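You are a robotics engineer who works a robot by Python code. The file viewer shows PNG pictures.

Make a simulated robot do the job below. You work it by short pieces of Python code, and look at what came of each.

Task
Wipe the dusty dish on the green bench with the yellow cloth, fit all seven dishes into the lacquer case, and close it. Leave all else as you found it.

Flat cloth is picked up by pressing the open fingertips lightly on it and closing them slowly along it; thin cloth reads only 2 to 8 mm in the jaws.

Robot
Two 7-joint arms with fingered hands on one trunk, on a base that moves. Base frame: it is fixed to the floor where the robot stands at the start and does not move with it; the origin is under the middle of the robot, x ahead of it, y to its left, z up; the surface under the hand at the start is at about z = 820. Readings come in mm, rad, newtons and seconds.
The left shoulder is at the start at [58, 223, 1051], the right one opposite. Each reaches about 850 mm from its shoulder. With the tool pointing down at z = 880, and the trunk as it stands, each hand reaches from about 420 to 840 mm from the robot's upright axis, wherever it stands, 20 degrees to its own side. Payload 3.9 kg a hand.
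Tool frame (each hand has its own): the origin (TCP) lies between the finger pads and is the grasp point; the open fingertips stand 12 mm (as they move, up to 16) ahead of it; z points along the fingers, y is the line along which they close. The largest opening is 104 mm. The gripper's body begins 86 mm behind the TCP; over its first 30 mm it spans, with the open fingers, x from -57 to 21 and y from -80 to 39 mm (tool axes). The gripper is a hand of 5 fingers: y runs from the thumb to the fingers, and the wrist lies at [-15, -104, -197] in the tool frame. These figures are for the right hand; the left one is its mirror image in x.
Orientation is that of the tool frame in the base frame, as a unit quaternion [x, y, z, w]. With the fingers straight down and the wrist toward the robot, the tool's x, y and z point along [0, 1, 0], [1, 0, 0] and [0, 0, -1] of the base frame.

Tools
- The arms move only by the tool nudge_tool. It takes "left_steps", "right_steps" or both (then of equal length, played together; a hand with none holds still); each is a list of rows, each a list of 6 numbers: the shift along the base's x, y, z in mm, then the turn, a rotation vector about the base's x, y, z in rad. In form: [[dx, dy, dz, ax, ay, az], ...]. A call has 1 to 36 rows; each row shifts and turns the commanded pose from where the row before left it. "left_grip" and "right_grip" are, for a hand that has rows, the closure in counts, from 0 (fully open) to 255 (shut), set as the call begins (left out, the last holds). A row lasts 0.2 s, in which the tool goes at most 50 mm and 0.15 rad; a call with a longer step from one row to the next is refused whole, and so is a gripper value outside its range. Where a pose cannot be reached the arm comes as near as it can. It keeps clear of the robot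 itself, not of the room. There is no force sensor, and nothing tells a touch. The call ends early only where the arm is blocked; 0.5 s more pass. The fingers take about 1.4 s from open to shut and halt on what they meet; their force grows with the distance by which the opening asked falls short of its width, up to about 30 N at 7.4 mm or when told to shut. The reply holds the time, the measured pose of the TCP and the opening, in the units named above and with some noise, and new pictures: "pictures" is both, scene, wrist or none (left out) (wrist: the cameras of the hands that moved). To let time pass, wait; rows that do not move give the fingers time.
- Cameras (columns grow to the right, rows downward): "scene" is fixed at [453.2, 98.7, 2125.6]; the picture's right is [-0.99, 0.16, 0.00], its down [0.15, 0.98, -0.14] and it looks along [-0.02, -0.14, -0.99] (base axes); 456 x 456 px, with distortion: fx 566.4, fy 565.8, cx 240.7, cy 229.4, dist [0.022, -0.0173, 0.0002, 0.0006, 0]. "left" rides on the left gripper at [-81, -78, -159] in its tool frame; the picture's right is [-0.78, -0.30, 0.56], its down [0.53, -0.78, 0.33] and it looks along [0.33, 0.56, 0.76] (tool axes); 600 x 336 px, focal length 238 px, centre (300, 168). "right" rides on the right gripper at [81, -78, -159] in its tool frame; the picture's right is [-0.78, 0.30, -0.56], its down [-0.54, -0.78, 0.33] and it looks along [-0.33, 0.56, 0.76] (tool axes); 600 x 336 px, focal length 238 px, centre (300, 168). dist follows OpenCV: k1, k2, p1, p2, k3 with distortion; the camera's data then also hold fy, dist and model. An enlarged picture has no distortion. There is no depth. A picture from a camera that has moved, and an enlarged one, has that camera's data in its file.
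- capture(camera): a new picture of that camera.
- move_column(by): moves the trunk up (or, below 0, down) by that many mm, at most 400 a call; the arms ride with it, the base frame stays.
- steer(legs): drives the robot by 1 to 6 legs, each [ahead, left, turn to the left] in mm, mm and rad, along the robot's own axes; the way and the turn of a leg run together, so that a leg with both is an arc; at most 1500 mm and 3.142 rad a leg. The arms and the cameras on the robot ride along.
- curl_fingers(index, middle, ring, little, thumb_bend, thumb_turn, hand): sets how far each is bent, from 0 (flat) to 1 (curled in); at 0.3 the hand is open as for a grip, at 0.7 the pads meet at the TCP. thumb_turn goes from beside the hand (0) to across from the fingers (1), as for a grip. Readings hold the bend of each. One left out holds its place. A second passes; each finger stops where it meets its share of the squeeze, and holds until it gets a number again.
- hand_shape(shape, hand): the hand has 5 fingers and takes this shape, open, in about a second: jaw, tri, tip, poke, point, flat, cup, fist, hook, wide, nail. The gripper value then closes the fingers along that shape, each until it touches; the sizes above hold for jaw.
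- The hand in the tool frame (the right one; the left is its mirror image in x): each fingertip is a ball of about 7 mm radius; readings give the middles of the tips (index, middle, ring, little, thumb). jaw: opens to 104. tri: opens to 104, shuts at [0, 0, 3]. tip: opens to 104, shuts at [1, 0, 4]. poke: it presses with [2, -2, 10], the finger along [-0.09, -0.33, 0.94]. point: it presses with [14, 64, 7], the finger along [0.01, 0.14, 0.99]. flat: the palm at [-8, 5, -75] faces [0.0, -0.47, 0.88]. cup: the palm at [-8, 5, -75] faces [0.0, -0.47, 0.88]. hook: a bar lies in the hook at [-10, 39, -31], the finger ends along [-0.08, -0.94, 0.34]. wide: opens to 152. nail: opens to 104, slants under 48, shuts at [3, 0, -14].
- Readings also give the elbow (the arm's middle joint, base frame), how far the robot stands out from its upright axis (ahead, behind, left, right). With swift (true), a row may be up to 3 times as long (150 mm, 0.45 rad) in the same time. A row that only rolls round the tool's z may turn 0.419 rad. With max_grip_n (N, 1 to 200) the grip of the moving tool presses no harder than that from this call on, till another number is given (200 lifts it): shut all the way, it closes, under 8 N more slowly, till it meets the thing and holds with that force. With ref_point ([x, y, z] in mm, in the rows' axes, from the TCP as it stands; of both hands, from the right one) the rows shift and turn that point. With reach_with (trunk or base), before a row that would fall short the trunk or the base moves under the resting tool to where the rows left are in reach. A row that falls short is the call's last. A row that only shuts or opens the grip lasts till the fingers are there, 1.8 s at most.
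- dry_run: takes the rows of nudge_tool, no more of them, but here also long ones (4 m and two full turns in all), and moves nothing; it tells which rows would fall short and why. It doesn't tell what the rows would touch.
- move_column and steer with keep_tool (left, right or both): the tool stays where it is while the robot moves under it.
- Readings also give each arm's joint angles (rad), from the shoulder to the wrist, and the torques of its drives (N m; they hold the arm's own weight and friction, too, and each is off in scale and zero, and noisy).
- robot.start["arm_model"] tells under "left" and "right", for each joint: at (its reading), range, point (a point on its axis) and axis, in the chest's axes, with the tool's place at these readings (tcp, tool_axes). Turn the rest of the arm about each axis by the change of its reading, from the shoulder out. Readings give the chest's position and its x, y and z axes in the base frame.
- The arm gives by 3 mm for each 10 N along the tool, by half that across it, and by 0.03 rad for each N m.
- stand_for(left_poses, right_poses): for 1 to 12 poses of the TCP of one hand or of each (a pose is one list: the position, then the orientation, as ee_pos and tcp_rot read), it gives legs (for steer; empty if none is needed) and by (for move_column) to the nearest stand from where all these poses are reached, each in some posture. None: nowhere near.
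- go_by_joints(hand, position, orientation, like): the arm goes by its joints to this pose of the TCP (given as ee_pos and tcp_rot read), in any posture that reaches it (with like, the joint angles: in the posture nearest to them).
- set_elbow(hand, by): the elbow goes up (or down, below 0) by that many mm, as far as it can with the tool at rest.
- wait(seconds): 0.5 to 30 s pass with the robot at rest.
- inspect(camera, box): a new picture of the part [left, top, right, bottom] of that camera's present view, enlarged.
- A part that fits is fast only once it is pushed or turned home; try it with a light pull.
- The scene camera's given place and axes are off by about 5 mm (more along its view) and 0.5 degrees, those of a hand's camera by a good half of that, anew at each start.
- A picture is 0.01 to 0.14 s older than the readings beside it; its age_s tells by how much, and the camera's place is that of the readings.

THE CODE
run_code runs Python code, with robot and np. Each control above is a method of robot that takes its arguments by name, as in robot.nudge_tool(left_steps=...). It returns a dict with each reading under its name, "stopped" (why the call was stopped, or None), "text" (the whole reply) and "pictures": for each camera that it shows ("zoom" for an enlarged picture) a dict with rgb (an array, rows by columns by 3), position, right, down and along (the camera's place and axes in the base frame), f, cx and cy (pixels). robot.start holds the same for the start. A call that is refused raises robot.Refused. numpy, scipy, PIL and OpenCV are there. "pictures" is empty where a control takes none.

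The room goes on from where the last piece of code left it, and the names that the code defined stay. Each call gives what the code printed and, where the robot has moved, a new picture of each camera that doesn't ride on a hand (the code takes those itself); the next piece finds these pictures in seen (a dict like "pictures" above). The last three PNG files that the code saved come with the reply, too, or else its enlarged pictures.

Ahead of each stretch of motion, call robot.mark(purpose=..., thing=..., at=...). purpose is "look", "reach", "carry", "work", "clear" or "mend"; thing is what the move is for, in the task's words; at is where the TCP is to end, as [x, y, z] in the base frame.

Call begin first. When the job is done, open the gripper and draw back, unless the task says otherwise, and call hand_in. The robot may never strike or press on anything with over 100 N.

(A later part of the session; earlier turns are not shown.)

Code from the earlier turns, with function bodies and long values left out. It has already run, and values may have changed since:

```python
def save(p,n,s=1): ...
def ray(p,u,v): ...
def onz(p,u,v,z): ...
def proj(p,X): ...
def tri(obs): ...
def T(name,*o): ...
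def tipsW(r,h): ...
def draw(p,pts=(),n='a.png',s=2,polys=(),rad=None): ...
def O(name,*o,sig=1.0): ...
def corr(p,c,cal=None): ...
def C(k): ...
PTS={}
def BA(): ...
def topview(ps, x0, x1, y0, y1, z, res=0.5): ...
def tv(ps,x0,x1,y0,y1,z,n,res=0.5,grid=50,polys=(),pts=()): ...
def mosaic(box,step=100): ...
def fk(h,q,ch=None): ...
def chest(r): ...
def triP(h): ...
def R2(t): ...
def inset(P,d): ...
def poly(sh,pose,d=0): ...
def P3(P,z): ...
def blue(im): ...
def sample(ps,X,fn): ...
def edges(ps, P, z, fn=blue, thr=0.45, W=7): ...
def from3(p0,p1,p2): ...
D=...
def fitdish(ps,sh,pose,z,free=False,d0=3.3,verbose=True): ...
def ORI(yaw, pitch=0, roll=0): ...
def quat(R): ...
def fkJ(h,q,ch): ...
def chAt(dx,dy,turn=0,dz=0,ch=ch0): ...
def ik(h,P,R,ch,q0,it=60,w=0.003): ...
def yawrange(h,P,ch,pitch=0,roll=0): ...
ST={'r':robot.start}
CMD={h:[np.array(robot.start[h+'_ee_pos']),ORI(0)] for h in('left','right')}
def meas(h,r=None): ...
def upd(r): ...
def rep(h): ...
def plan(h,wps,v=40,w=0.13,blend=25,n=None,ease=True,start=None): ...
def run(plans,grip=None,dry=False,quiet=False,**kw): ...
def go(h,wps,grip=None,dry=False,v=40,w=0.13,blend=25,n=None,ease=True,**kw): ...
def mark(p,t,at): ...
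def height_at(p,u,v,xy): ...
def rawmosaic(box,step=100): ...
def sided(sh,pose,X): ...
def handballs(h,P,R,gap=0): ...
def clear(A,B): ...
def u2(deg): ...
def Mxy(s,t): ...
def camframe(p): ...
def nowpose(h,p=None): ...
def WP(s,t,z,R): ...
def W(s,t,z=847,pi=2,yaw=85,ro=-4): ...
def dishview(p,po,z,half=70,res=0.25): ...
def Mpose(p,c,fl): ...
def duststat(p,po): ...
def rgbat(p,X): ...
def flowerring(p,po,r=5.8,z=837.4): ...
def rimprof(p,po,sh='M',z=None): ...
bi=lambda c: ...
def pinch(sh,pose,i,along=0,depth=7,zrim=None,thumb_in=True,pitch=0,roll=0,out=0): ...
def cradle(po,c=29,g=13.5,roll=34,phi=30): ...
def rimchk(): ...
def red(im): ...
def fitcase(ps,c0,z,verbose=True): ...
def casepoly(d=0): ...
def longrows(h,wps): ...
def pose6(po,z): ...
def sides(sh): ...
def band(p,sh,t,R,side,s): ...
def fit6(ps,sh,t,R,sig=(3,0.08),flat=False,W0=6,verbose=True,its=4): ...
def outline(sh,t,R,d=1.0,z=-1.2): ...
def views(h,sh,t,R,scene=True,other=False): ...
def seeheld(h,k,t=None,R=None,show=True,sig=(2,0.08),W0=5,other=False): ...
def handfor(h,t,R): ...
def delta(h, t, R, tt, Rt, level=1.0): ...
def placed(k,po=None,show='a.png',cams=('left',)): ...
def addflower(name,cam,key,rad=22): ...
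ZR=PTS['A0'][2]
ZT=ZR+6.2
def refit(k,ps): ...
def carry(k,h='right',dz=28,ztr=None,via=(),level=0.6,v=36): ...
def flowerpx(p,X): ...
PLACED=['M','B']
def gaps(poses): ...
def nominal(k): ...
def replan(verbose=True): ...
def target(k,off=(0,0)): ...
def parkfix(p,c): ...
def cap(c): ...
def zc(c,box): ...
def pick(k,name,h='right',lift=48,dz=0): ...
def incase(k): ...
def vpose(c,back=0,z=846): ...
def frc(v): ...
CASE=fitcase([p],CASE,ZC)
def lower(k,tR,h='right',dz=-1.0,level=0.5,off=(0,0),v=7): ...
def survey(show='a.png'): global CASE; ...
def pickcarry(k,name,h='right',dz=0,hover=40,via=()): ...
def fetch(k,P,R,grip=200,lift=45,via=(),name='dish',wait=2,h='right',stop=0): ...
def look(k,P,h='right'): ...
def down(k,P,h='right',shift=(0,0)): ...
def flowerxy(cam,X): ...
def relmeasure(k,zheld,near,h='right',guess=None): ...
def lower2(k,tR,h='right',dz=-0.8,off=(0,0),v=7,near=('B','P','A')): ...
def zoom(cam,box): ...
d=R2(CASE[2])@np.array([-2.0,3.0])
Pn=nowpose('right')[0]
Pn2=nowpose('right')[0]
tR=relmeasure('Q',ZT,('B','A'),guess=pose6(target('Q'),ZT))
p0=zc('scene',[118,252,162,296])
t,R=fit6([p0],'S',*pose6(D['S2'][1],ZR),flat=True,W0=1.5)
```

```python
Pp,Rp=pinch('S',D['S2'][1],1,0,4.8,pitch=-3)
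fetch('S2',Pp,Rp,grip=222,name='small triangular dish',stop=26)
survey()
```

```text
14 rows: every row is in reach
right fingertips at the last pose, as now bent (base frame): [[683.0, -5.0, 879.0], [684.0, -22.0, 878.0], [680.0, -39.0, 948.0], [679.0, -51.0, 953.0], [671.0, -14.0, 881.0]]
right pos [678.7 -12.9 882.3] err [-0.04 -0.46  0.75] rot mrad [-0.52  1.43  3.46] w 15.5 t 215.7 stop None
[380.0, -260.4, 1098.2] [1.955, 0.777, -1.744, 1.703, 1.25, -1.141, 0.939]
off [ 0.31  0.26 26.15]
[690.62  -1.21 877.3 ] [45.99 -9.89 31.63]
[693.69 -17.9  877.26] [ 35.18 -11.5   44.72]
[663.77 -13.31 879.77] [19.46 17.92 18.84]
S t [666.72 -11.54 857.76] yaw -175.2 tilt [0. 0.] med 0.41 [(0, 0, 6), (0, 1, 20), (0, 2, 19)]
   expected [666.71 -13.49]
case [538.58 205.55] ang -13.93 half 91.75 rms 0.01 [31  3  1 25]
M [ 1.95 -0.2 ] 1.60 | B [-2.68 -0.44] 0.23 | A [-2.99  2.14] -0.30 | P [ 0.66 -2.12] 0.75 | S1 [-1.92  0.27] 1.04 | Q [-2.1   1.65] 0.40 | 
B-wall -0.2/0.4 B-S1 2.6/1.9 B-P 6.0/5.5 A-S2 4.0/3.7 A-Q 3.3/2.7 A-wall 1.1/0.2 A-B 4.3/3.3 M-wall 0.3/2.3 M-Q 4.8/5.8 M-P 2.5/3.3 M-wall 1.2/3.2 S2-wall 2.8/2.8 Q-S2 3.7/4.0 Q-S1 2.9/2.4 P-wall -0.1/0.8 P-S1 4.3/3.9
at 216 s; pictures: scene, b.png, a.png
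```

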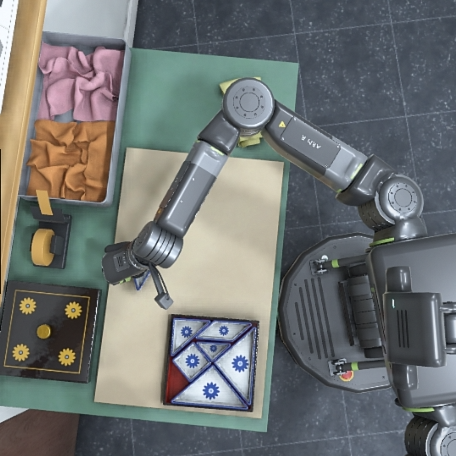

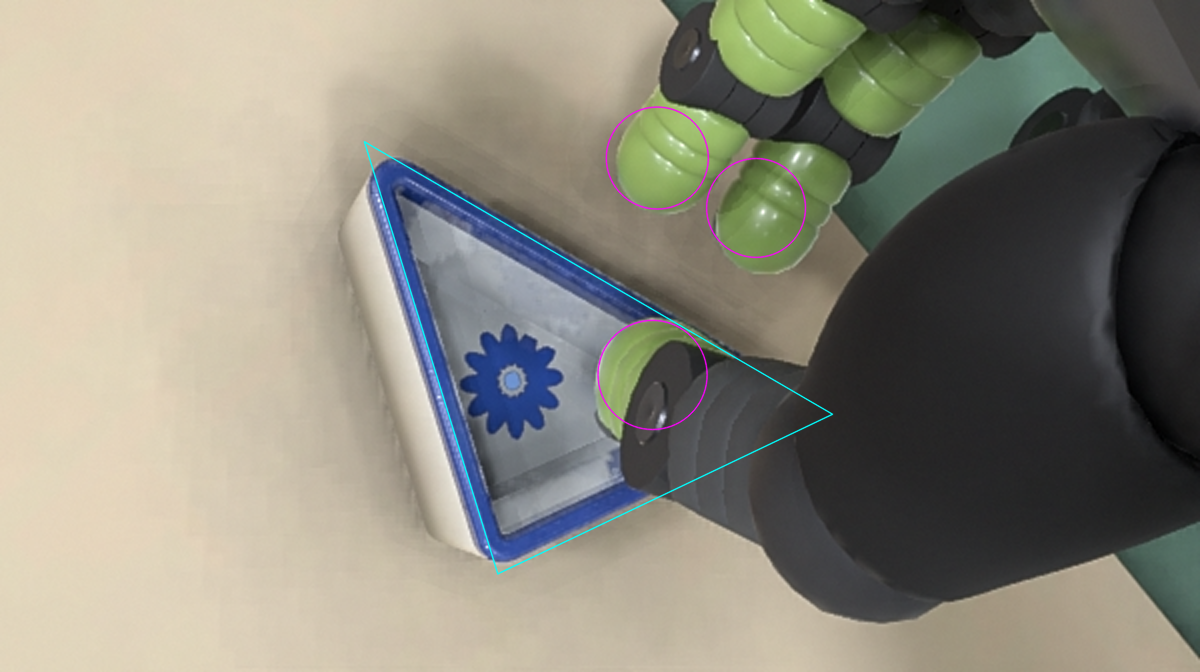

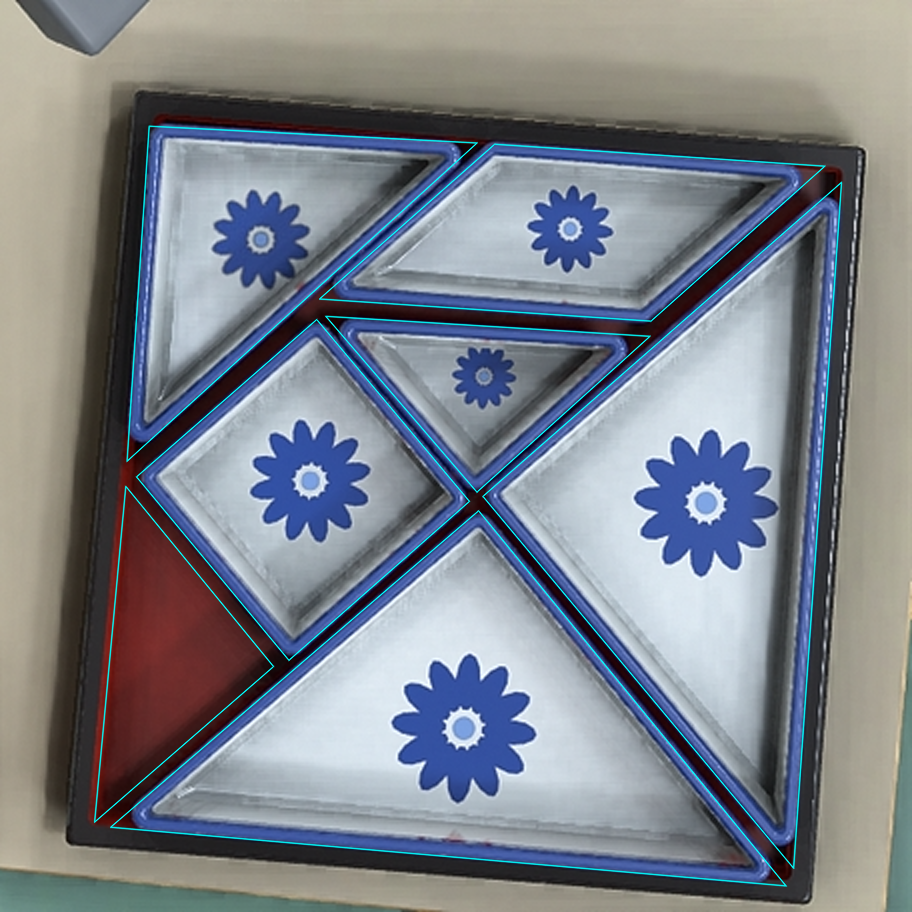

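```python
down('S2',Pp,shift=(0,1.0))
```

```text
right pos [678.4 -13.  855.6] err [-0.12 -1.37  0.2 ] rot mrad [-0.52  1.43  3.46] w 15.5 t 217.3 stop None
[385.7, -265.0, 1087.6] [1.908, 0.773, -1.773, 1.705, 1.199, -1.093, 0.97]
off [-0.85 -0.19 -0.35]
[689.46  -1.67 850.79] [44.9  -8.69 31.04]
[692.53 -18.37 850.75] [ 34.08 -10.3   44.12]
[662.61 -13.77 853.29] [18.37 19.11 18.25]
S t [665.29 -12.03 857.76] yaw -175.2 tilt [0. 0.] med 0.23 [(0, 1, 27), (0, 2, 17)]
   expected [666.71 -13.49]
at 217 s; pictures: scene, b.png
```

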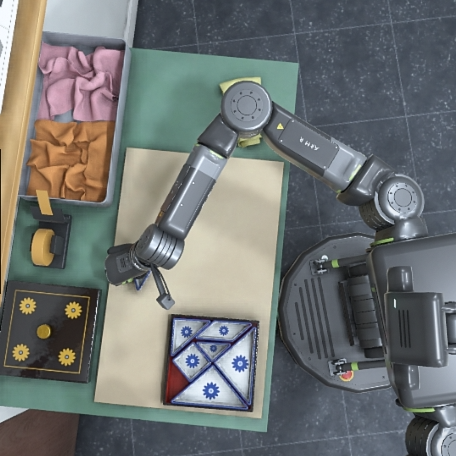

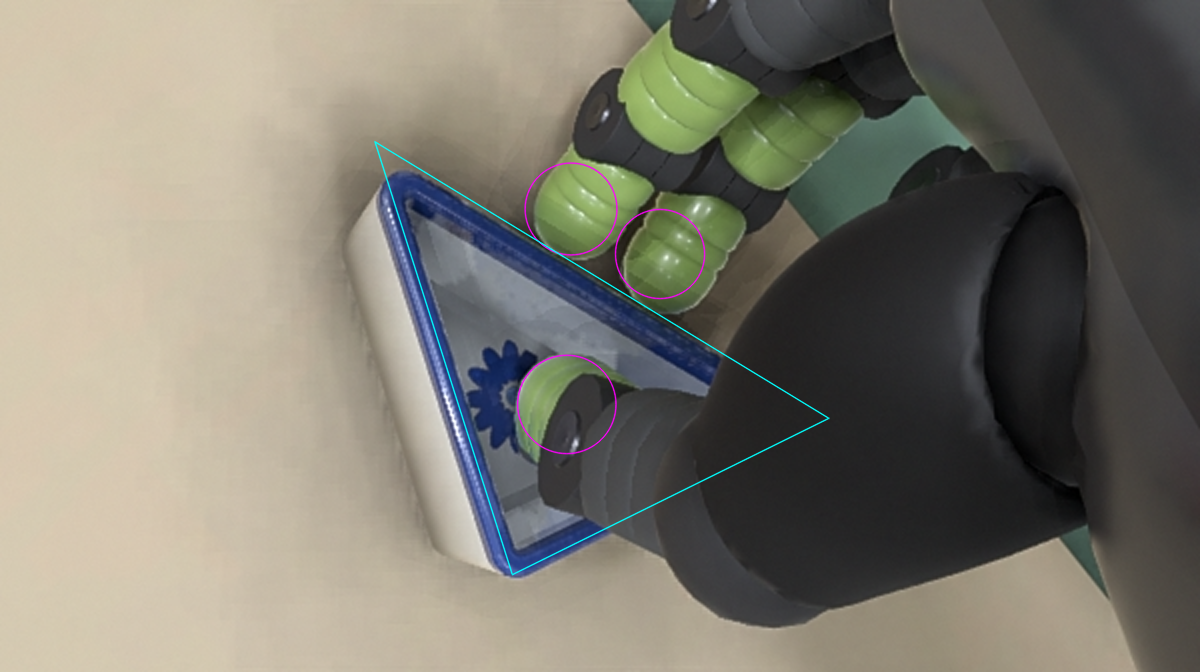

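```python
h='right'; k='S2'
r=upd(robot.nudge_tool(right_steps=[[0]*6]*3,right_grip=255,max_grip_n=200)); print(r['right_fingertips'][:2],r['right_fingertips'][4])
zpick=nowpose(h)[0][2]; print(zpick)
t,R=seeheld(h,k,*pose6(D[k][1],ZR),show=False,sig=(1.0,0.01))
P1,R1=delta(h,t,R,*pose6(target(k),ZT+36),0)
mark('carry','small triangular dish',P1-[0,0,33])
r=go(h,[(CMD[h][0]+[0,0,16],None)],v=10); print(r['right_fingertips'][:2],r['right_fingertips'][4])
t,R=seeheld(h,k,other=False,sig=(2,0.12),W0=6)
```

```text
[[6.4, 5.9, 2.4], [-8.8, 4.4, 3.1]] [0.5, -7.0, 2.4]
855.1868659338857
S t [664.53 -13.81 855.43] yaw 178.9 tilt [0.  0.2] med 0.61 [(0, 0, 7), (0, 1, 10), (0, 2, 14), (1, 1, 10), (1, 2, 19)]
right pos [678.4 -11.2 870.8] err [-0.12  0.43 -0.6 ] rot mrad [-0.6   1.43  0.64] w 0.0 t 220.3 stop None
[[9.5, 5.3, 2.6], [-9.7, 4.6, 4.3]] [0.6, -8.6, 1.8]
S t [664.63 -12.72 872.87] yaw -174.4 tilt [-3.63  1.59] med 0.38 [(0, 0, 8), (0, 1, 14), (0, 2, 20), (1, 1, 11), (1, 2, 19)]
at 220 s; pictures: scene, a.png, b.png
```

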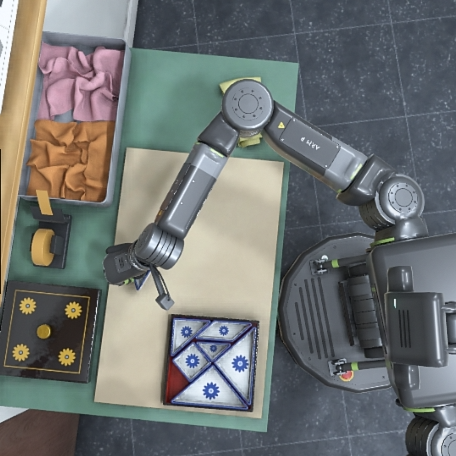

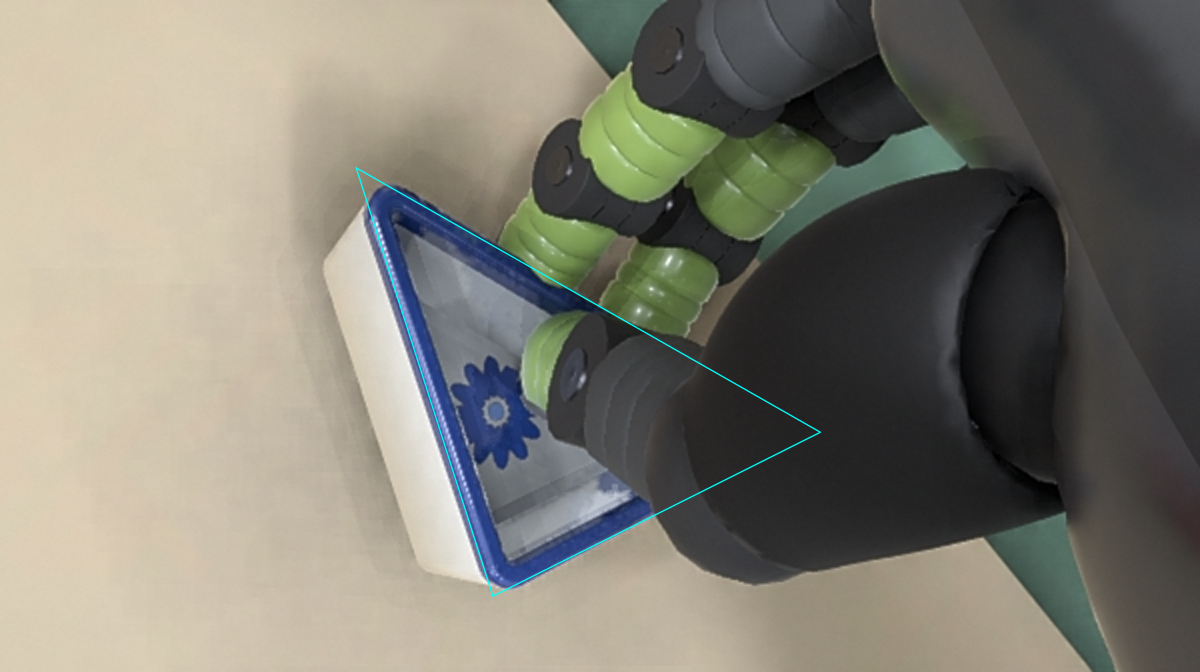

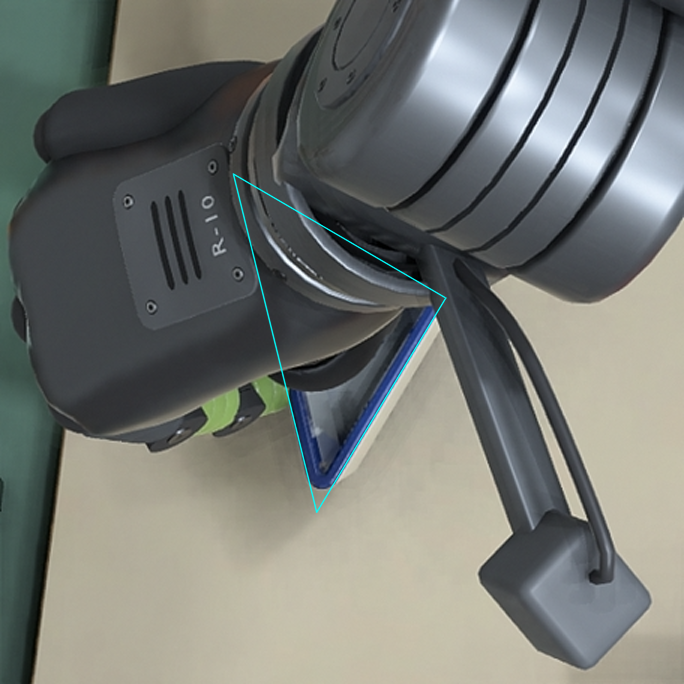

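```python
P0_,R0_=CMD[h]; zh=ZR+nowpose(h)[0][2]-zpick
t0,R0h=pose6([t[0],t[1],np.arctan2(R[1,0],R[0,0])],zh)
P1,R1=delta(h,t0,R0h,*pose6(target(k),ZT+33),0); zt=P1[2]+12
pl=plan(h,[(np.r_[P0_[:2],zt],R0_),(np.r_[P1[:2],zt],R1),(P1,R1)],v=32,w=0.12,blend=14)
res=run({h:pl},dry=True)
if 'every row' in res['text']:
    r=run({h:pl}); print(r[h+'_fingertips'][:2],r[h+'_fingertips'][4],r[h+'_elbow'])
    t,R=seeheld(h,k,other=True,sig=(2,0.12),W0=6); g=target(k); print('target',g[:2],np.degrees(g[2]).round(1),ZT+33,'hand off',nowpose(h)[0]-CMD[h][0])
```

```text
11 rows: every row is in reach
right fingertips at the last pose, as now bent (base frame): [[643.0, 237.0, 893.0], [638.0, 219.0, 892.0], [628.0, 204.0, 961.0], [625.0, 193.0, 967.0], [628.0, 231.0, 895.0]]
right pos [636.2 229.9 893.8] err [-0.    0.28 -1.47] rot mrad [ 6.17 -0.41  2.36] w 0.0 t 223.6 stop None
[[9.5, 5.3, 2.6], [-9.7, 4.6, 4.3]] [0.6, -8.6, 1.8] [458.8, -56.0, 1124.9]
S t [623.19 234.4  900.28] yaw 165.8 tilt [ 2.17 -1.89] med 0.45 [(0, 0, 8), (0, 1, 12), (0, 2, 14), (2, 1, 12), (2, 2, 16)]
target [622.74 233.24] 166.1 896.2554548483936 hand off [ 1.42 -0.92 -0.81]
at 224 s; pictures: scene, a.png, b.png, c.png
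```

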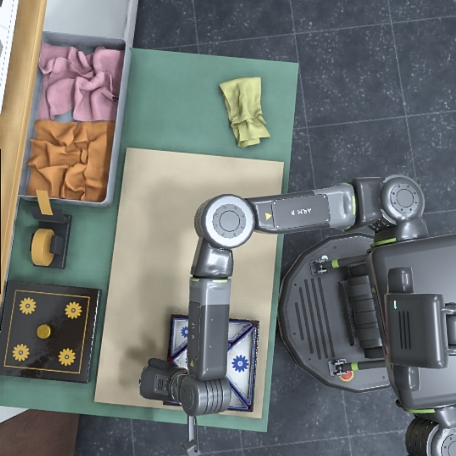

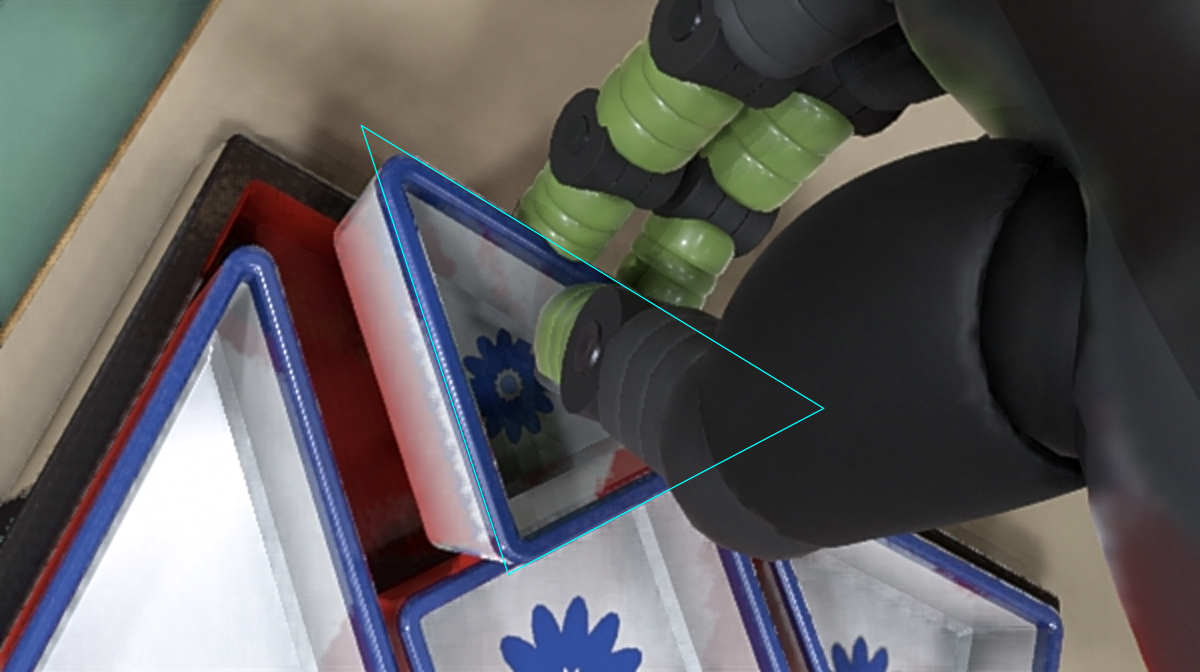

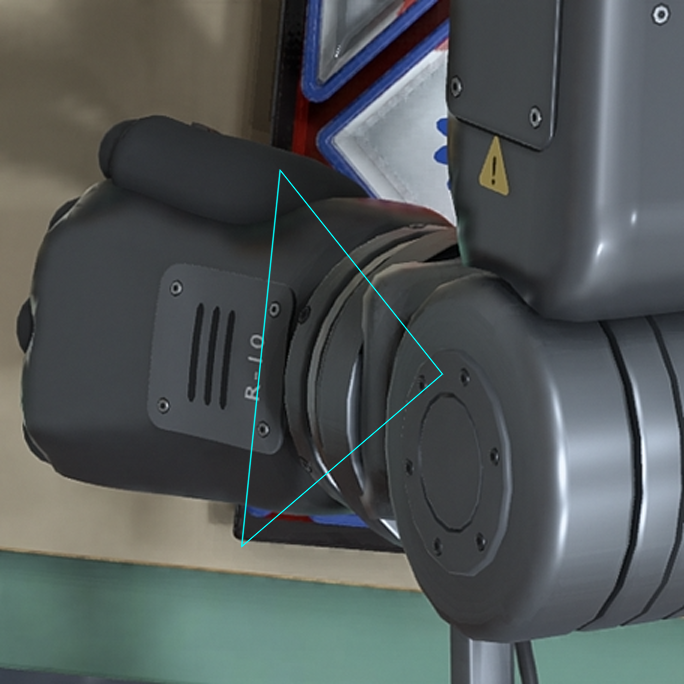

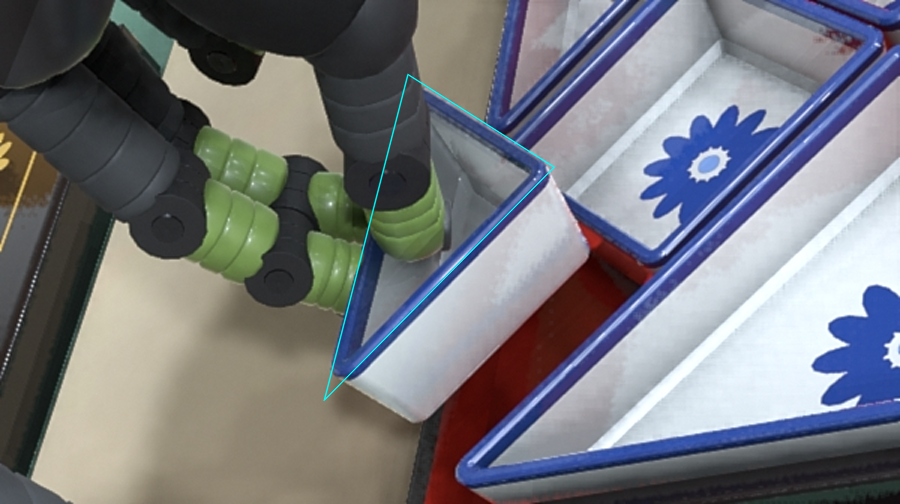

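```python
zh=ZR+nowpose(h)[0][2]-zpick; print(zh)
tR=relmeasure(k,zh,('Q','A'),guess=(t,R))
Pn,Rn=nowpose(h); tp=np.array(ST['r']['right_fingertips'])@Rn.T+Pn; print(tp[[0,1,4]], 'depth', zh-tp[[0,1,4],2])
print([R2(-CASE[2])@(q[:2]-CASE[:2]) for q in tp[[0,1,4]]])
```

```text
896.329452390481
camera bias [[-0.1, 0.8], [-0.5, 0.9]]
S t [623.62 232.52 897.03] yaw 165.4 tilt [0. 0.] med 0.71 [(0, 0, 8), (0, 1, 15), (0, 2, 15)]
held flower [622.92 234.03]
S2 off (case axes) [ 1.54 -1.25] deg -0.69
[[644.98 236.64 891.65]
 [639.46 218.24 889.88]
 [629.36 231.44 893.11]] depth [4.68 6.45 3.22]
[array([95.79, 55.79]), array([94.85, 36.61]), array([81.88, 46.99])]
at 224 s; pictures: 628_zoom.png, 630_zoom.png, 632_zoom.png
```

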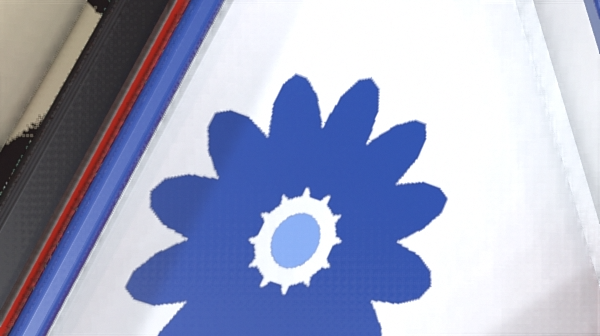

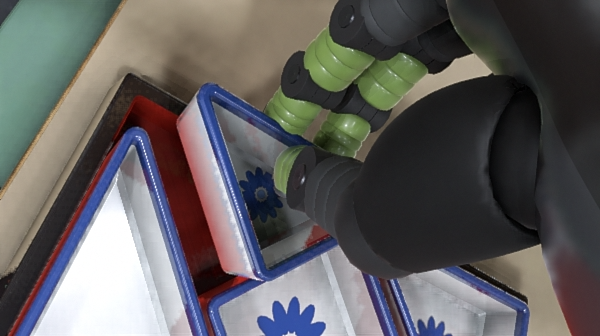

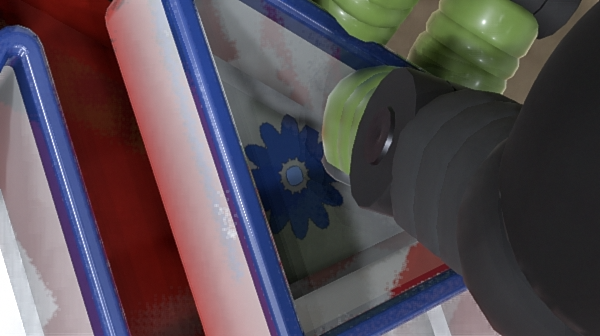

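```python
t,R=tR; t=np.r_[623.5,232.5,t[2]]
tt,Rt=pose6(target(k),ZT+4.6)
P1,R1=delta(h,t,R,tt,Rt,0); Pn=nowpose(h)[0]; e0=Pn-CMD[h][0]
r=go(h,[(np.r_[P1[:2],CMD[h][0][2]-6],R1),(P1,R1)],v=7,blend=3); Pn2=nowpose(h)[0]; z=t[2]+Pn2[2]-Pn[2]
print('extra deflection',Pn2-P1-e0,'dish top %.1f'%z)
tR2=relmeasure(k,z,('Q','A'),guess=pose6(target(k),z))
save(zoom(h,[200,110,400,270]),'a.png',2); save(zoom('left',[340,50,440,160]),'b.png',2)
```

```text
right pos [636.4 230.  867.2] err [ 0.92 -0.51  0.4 ] rot mrad [ 3.59 -0.06 -1.2 ] w 0.3 t 225.0 stop None
extra deflection [ 0.05  0.11 -0.08] dish top 867.8
camera bias [[-1.2, 2.2], [-1.3, 1.7]]
S t [623.3  233.51 868.47] yaw 164.0 tilt [0. 0.] med 0.46 [(0, 0, 3), (0, 1, 14), (0, 2, 18)]
held flower [622.28 242.08]
S2 off (case axes) [ 2.16 -1.24] deg -2.11
at 225 s; pictures: scene, a.png, b.png
```

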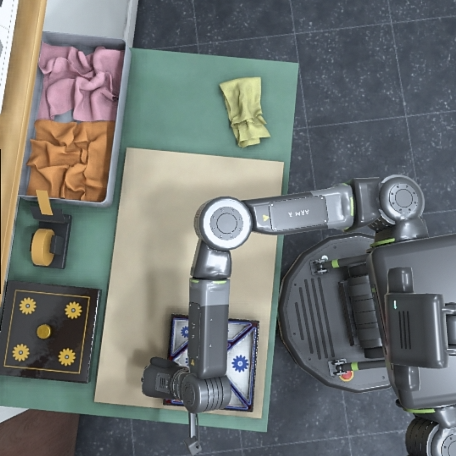

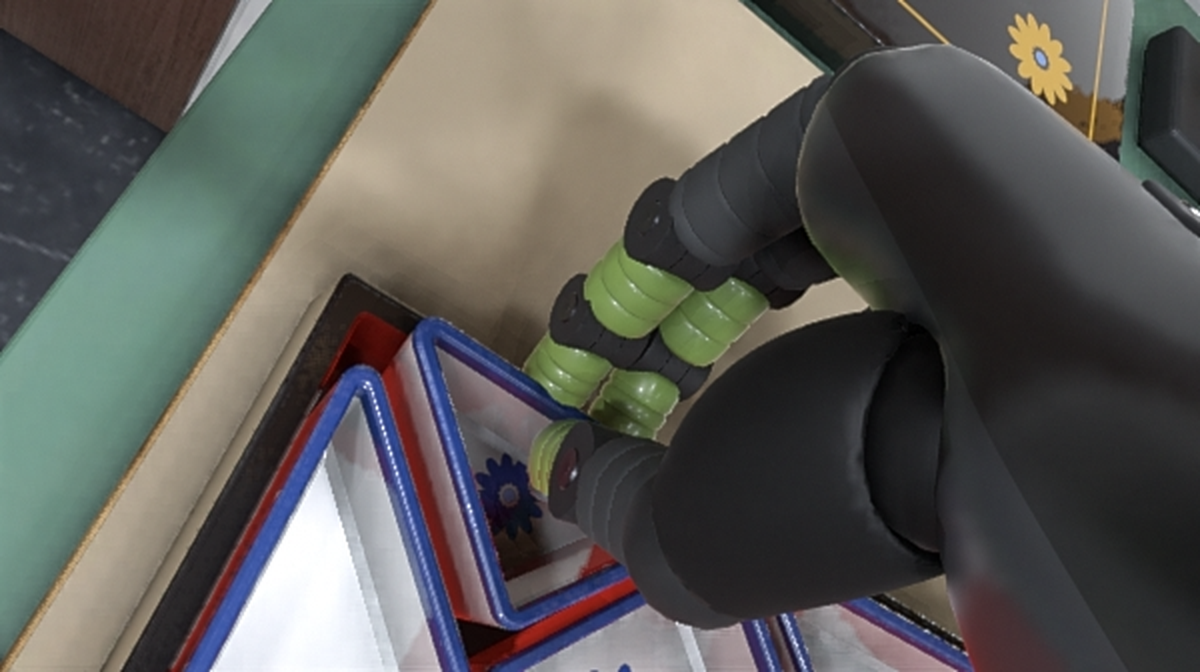

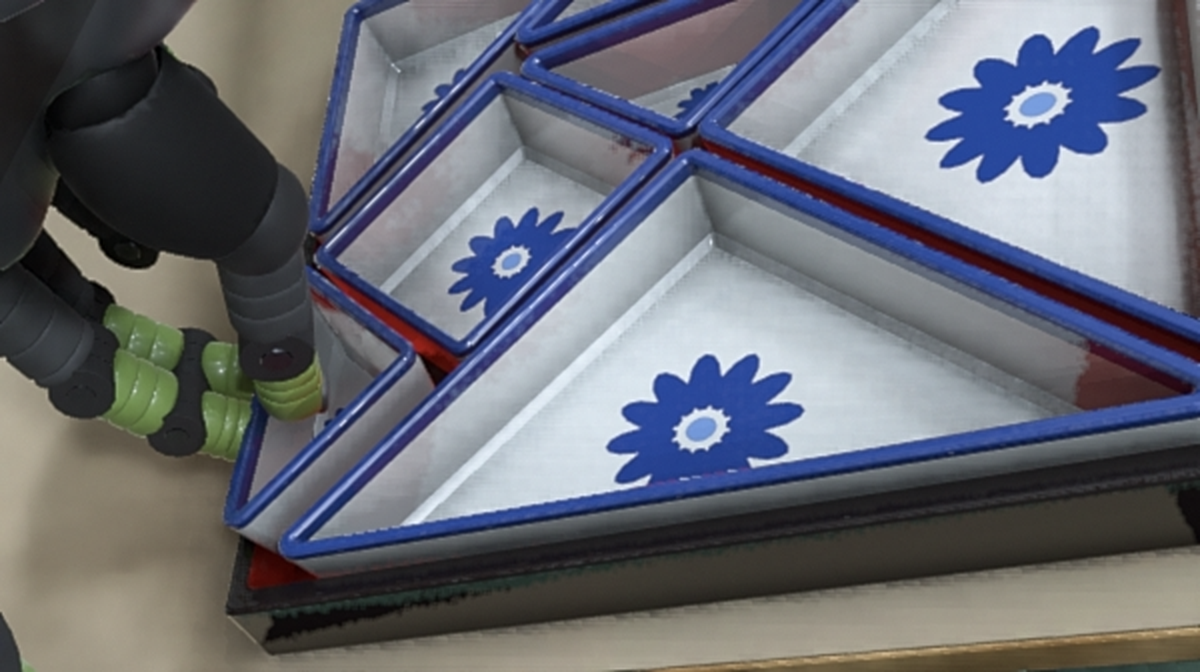

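```python
for kk in ['knob','fl1','fl2','fl3','fl4']: print(kk,PTS.get(kk))
ps=zc('scene',[0,275,110,385]); save(ps,'a.png',1.6)
pl_=cap('left'); print(proj(pl_,np.array([886.5,79.5,860])))
q=proj(pl_,np.array([886.5,79.5,860])); save(pl_,'b.png',2)
pr=cap('right'); print(proj(pr,np.array([886.5,79.5,860]))); save(pr,'c.png',2)
```

```text
knob [886.05  79.77 866.22]
fl1 [921.61  17.81 847.17]
fl2 [823.64  43.88 847.11]
fl3 [947.94 115.78 847.11]
fl4 [849.8  142.08 847.15]
[239.42 112.7 ]
[396.84  78.41]
at 225 s; pictures: a.png, b.png, c.png
```

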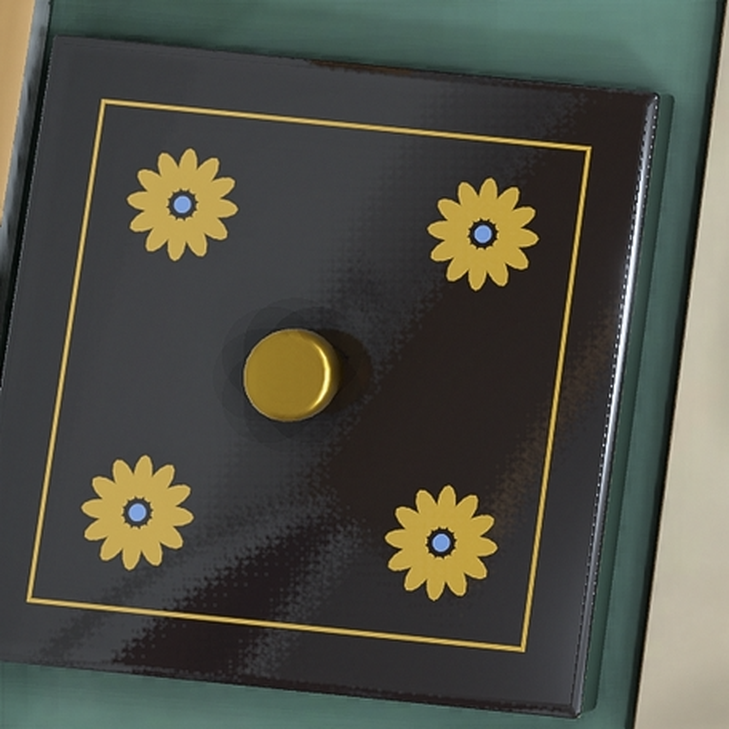

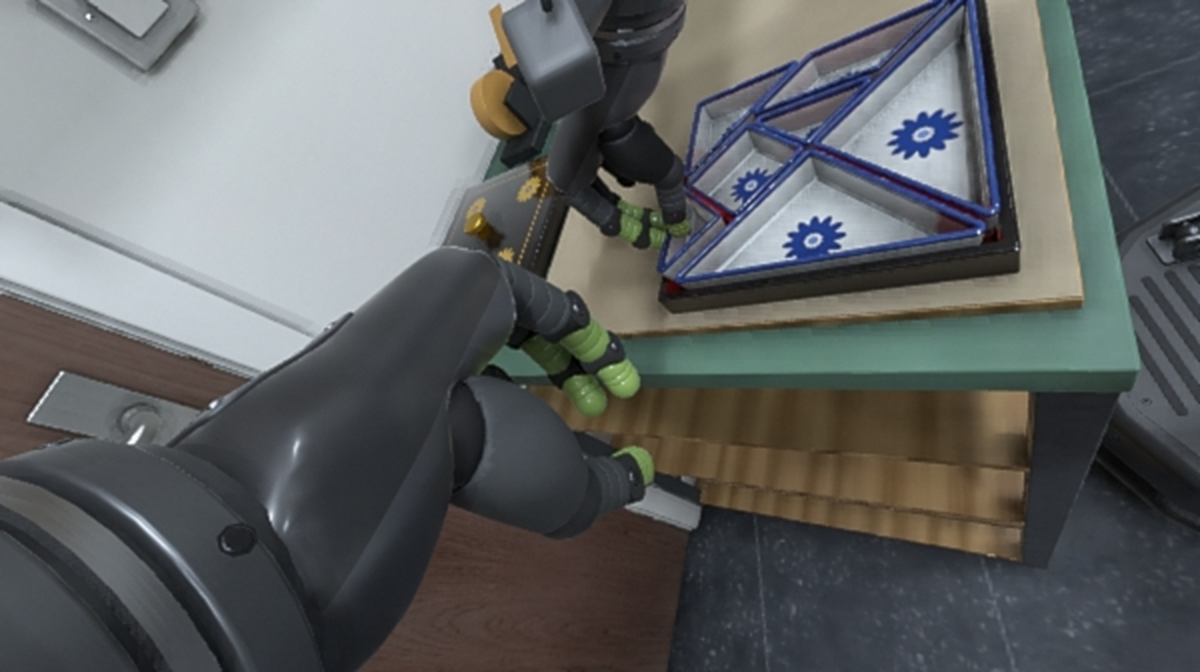

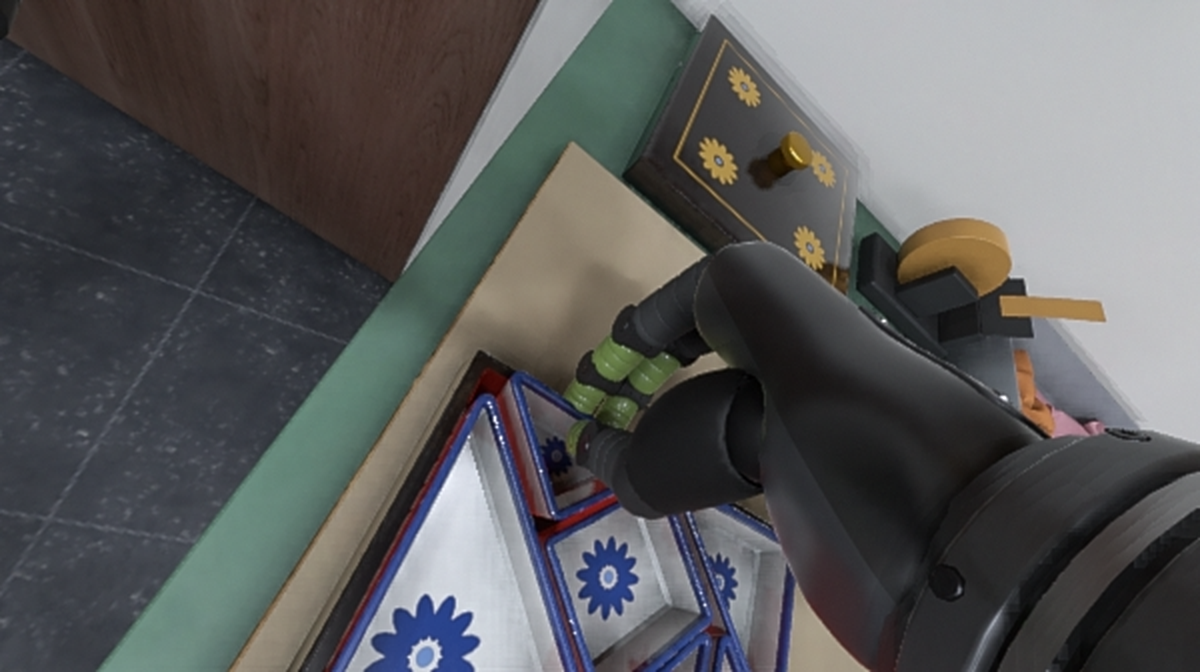

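```python
pa=zc('right',[362,58,426,98]); save(pa,'a.png',2)
pb=zc('left',[212,92,276,132]); save(pb,'b.png',2)
pc=zc('right',[305,0,445,150]); save(pc,'c.png',2)
print(pa['rgb'].shape,pb['rgb'].shape,pc['rgb'].shape, pa['position'],pb['position'])
```

```text
(336, 600, 3) (336, 600, 3) (336, 600, 3) [ 585.77  324.45 1031.42] [ 522.11  475.8  1098.36]
at 225 s; pictures: a.png, b.png, c.png
```

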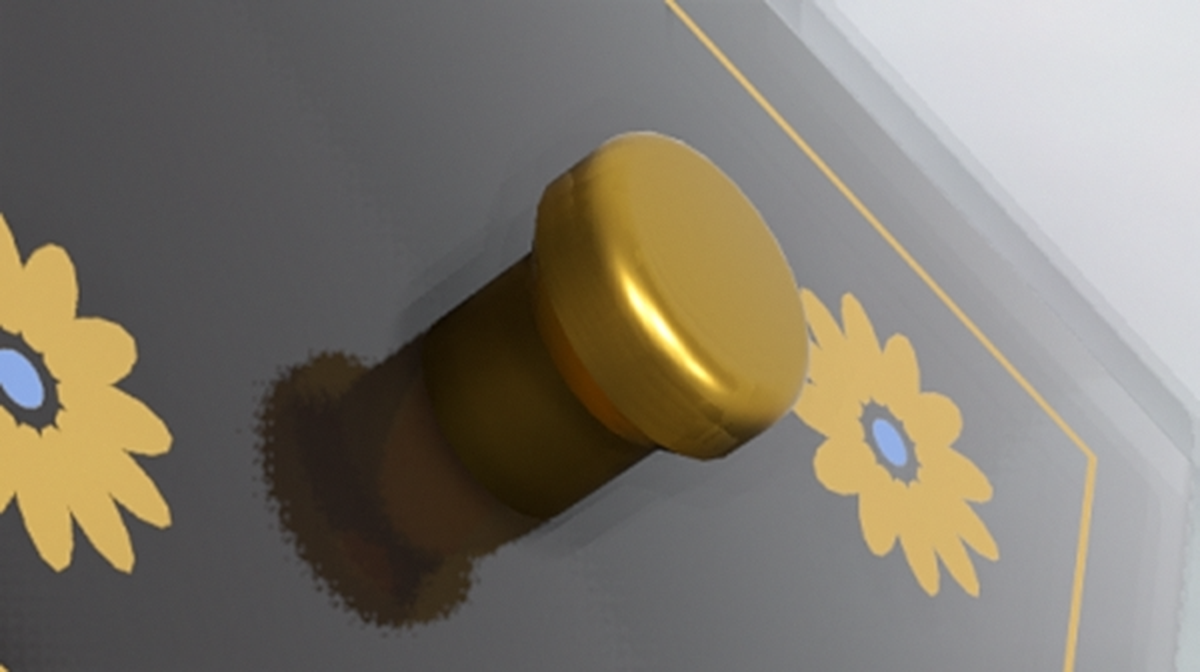

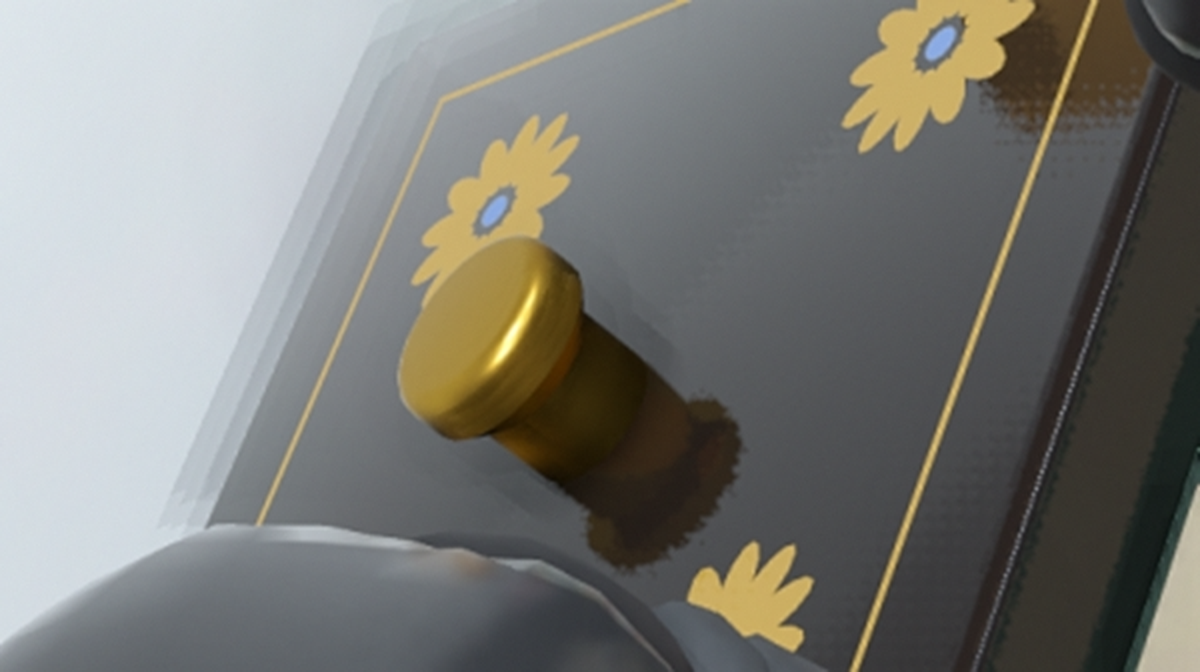

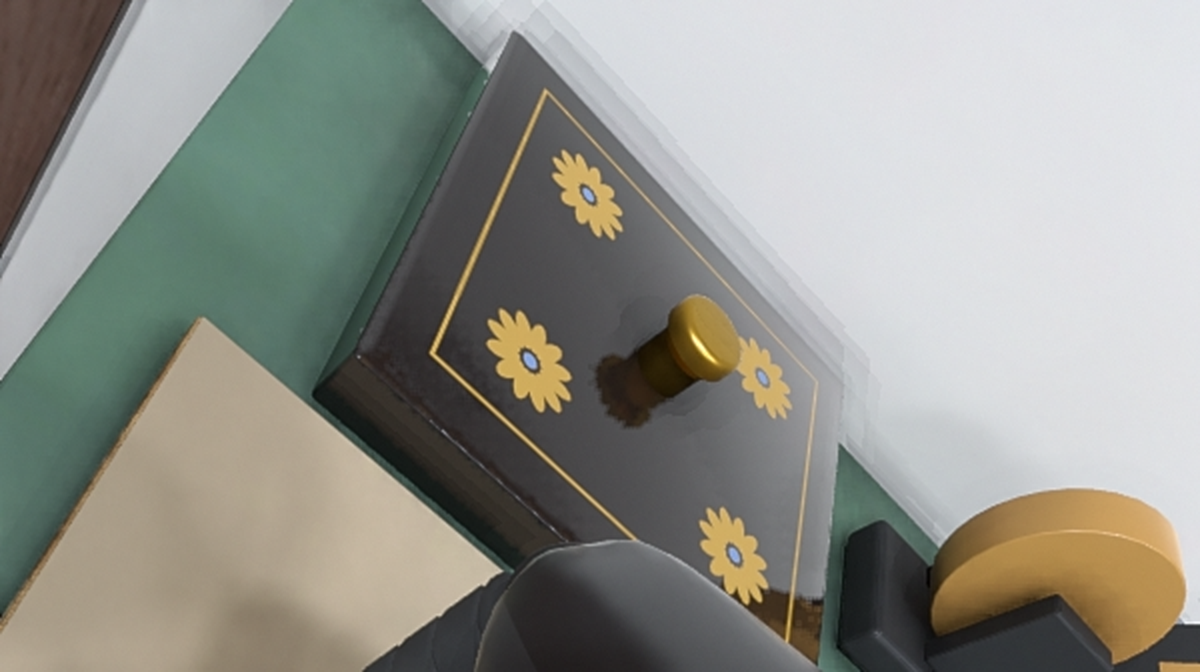

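```python
def bluepx(p,X,rad=14):
    q=proj(p,X); im=p['rgb'].astype(float); b=im[...,2]-im[...,0]; yy,xx=np.mgrid[:b.shape[0],:b.shape[1]]
    near=(xx+.5-q[0])**2+(yy+.5-q[1])**2<rad**2; w=np.clip(b-0.5*b[near].max(),0,None)*near
    return np.array([(w*(xx+.5)).sum(),(w*(yy+.5)).sum()])/w.sum()
FL=[PTS['fl%d'%i] for i in (1,2,3,4)]; out=[]
for X in FL:
    a=bluepx(ps,X); b=bluepx(pc,X); Xt,res=tri([(ps,*a),(pc,*b)]); print(onz(ps,*a,847.1),onz(pc,*b,847.1),Xt,np.round(res,2)); out.append(onz(ps,*a,847.1))
out=np.array(out); LC=out.mean(0); e=(out[0]-out[1]+out[2]-out[3])[:2]; e2=(out[2]-out[0]+out[3]-out[1])[:2]
LA=(np.arctan2(e[1],e[0])+np.arctan2(e2[1],e2[0])-np.pi/2)/2; print(LC,np.degrees(LA),np.linalg.norm(e)/2,np.linalg.norm(e2)/2)
def circ(c,r,z): a=np.linspace(0,2*np.pi,48); return np.c_[c[0]+r*np.cos(a),c[1]+r*np.sin(a),np.full(48,z)]
def sqr(c,ang,hw,z): return P3(np.array([[1,-1],[1,1],[-1,1],[-1,-1.]])*hw@R2(ang).T+c[:2],z)
bias=np.mean([onz(pc,*bluepx(pc,X),847.1)-o for X,o in zip(FL,out)],0); print(bias); c=LC+bias
draw(pa,[],'a.png',polys=[circ(c,11,847.1),circ(c,15,862),circ(c,15,868),circ(c,12,871)])
draw(pc,[],'b.png',polys=[sqr(c,LA,104,847.1),sqr(c,LA,104,823)])
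draw(ps,[],'c.png',polys=[sqr(LC,LA,104,847.1),circ(LC,15,868)])
```

```text
[921.66  17.9  847.1 ] [921.55  21.05 847.1 ] [922.97  18.46 845.7 ] [1. 1.]
[823.51  44.14 847.1 ] [822.77  47.77 847.1 ] [824.73  44.43 844.98] [0.71 0.71]
[947.88 116.11 847.1 ] [947.35 119.46 847.1 ] [949.27 117.07 845.51] [1.18 1.18]
[849.73 142.33 847.1 ] [848.6  145.88 847.1 ] [851.14 143.08 844.69] [0.92 0.92]
[885.69  80.12 847.1 ] -14.95474974287194 101.59986230726098 101.63983624486467
[-0.63  3.42  0.  ]
at 225 s; pictures: a.png, b.png, c.png
```

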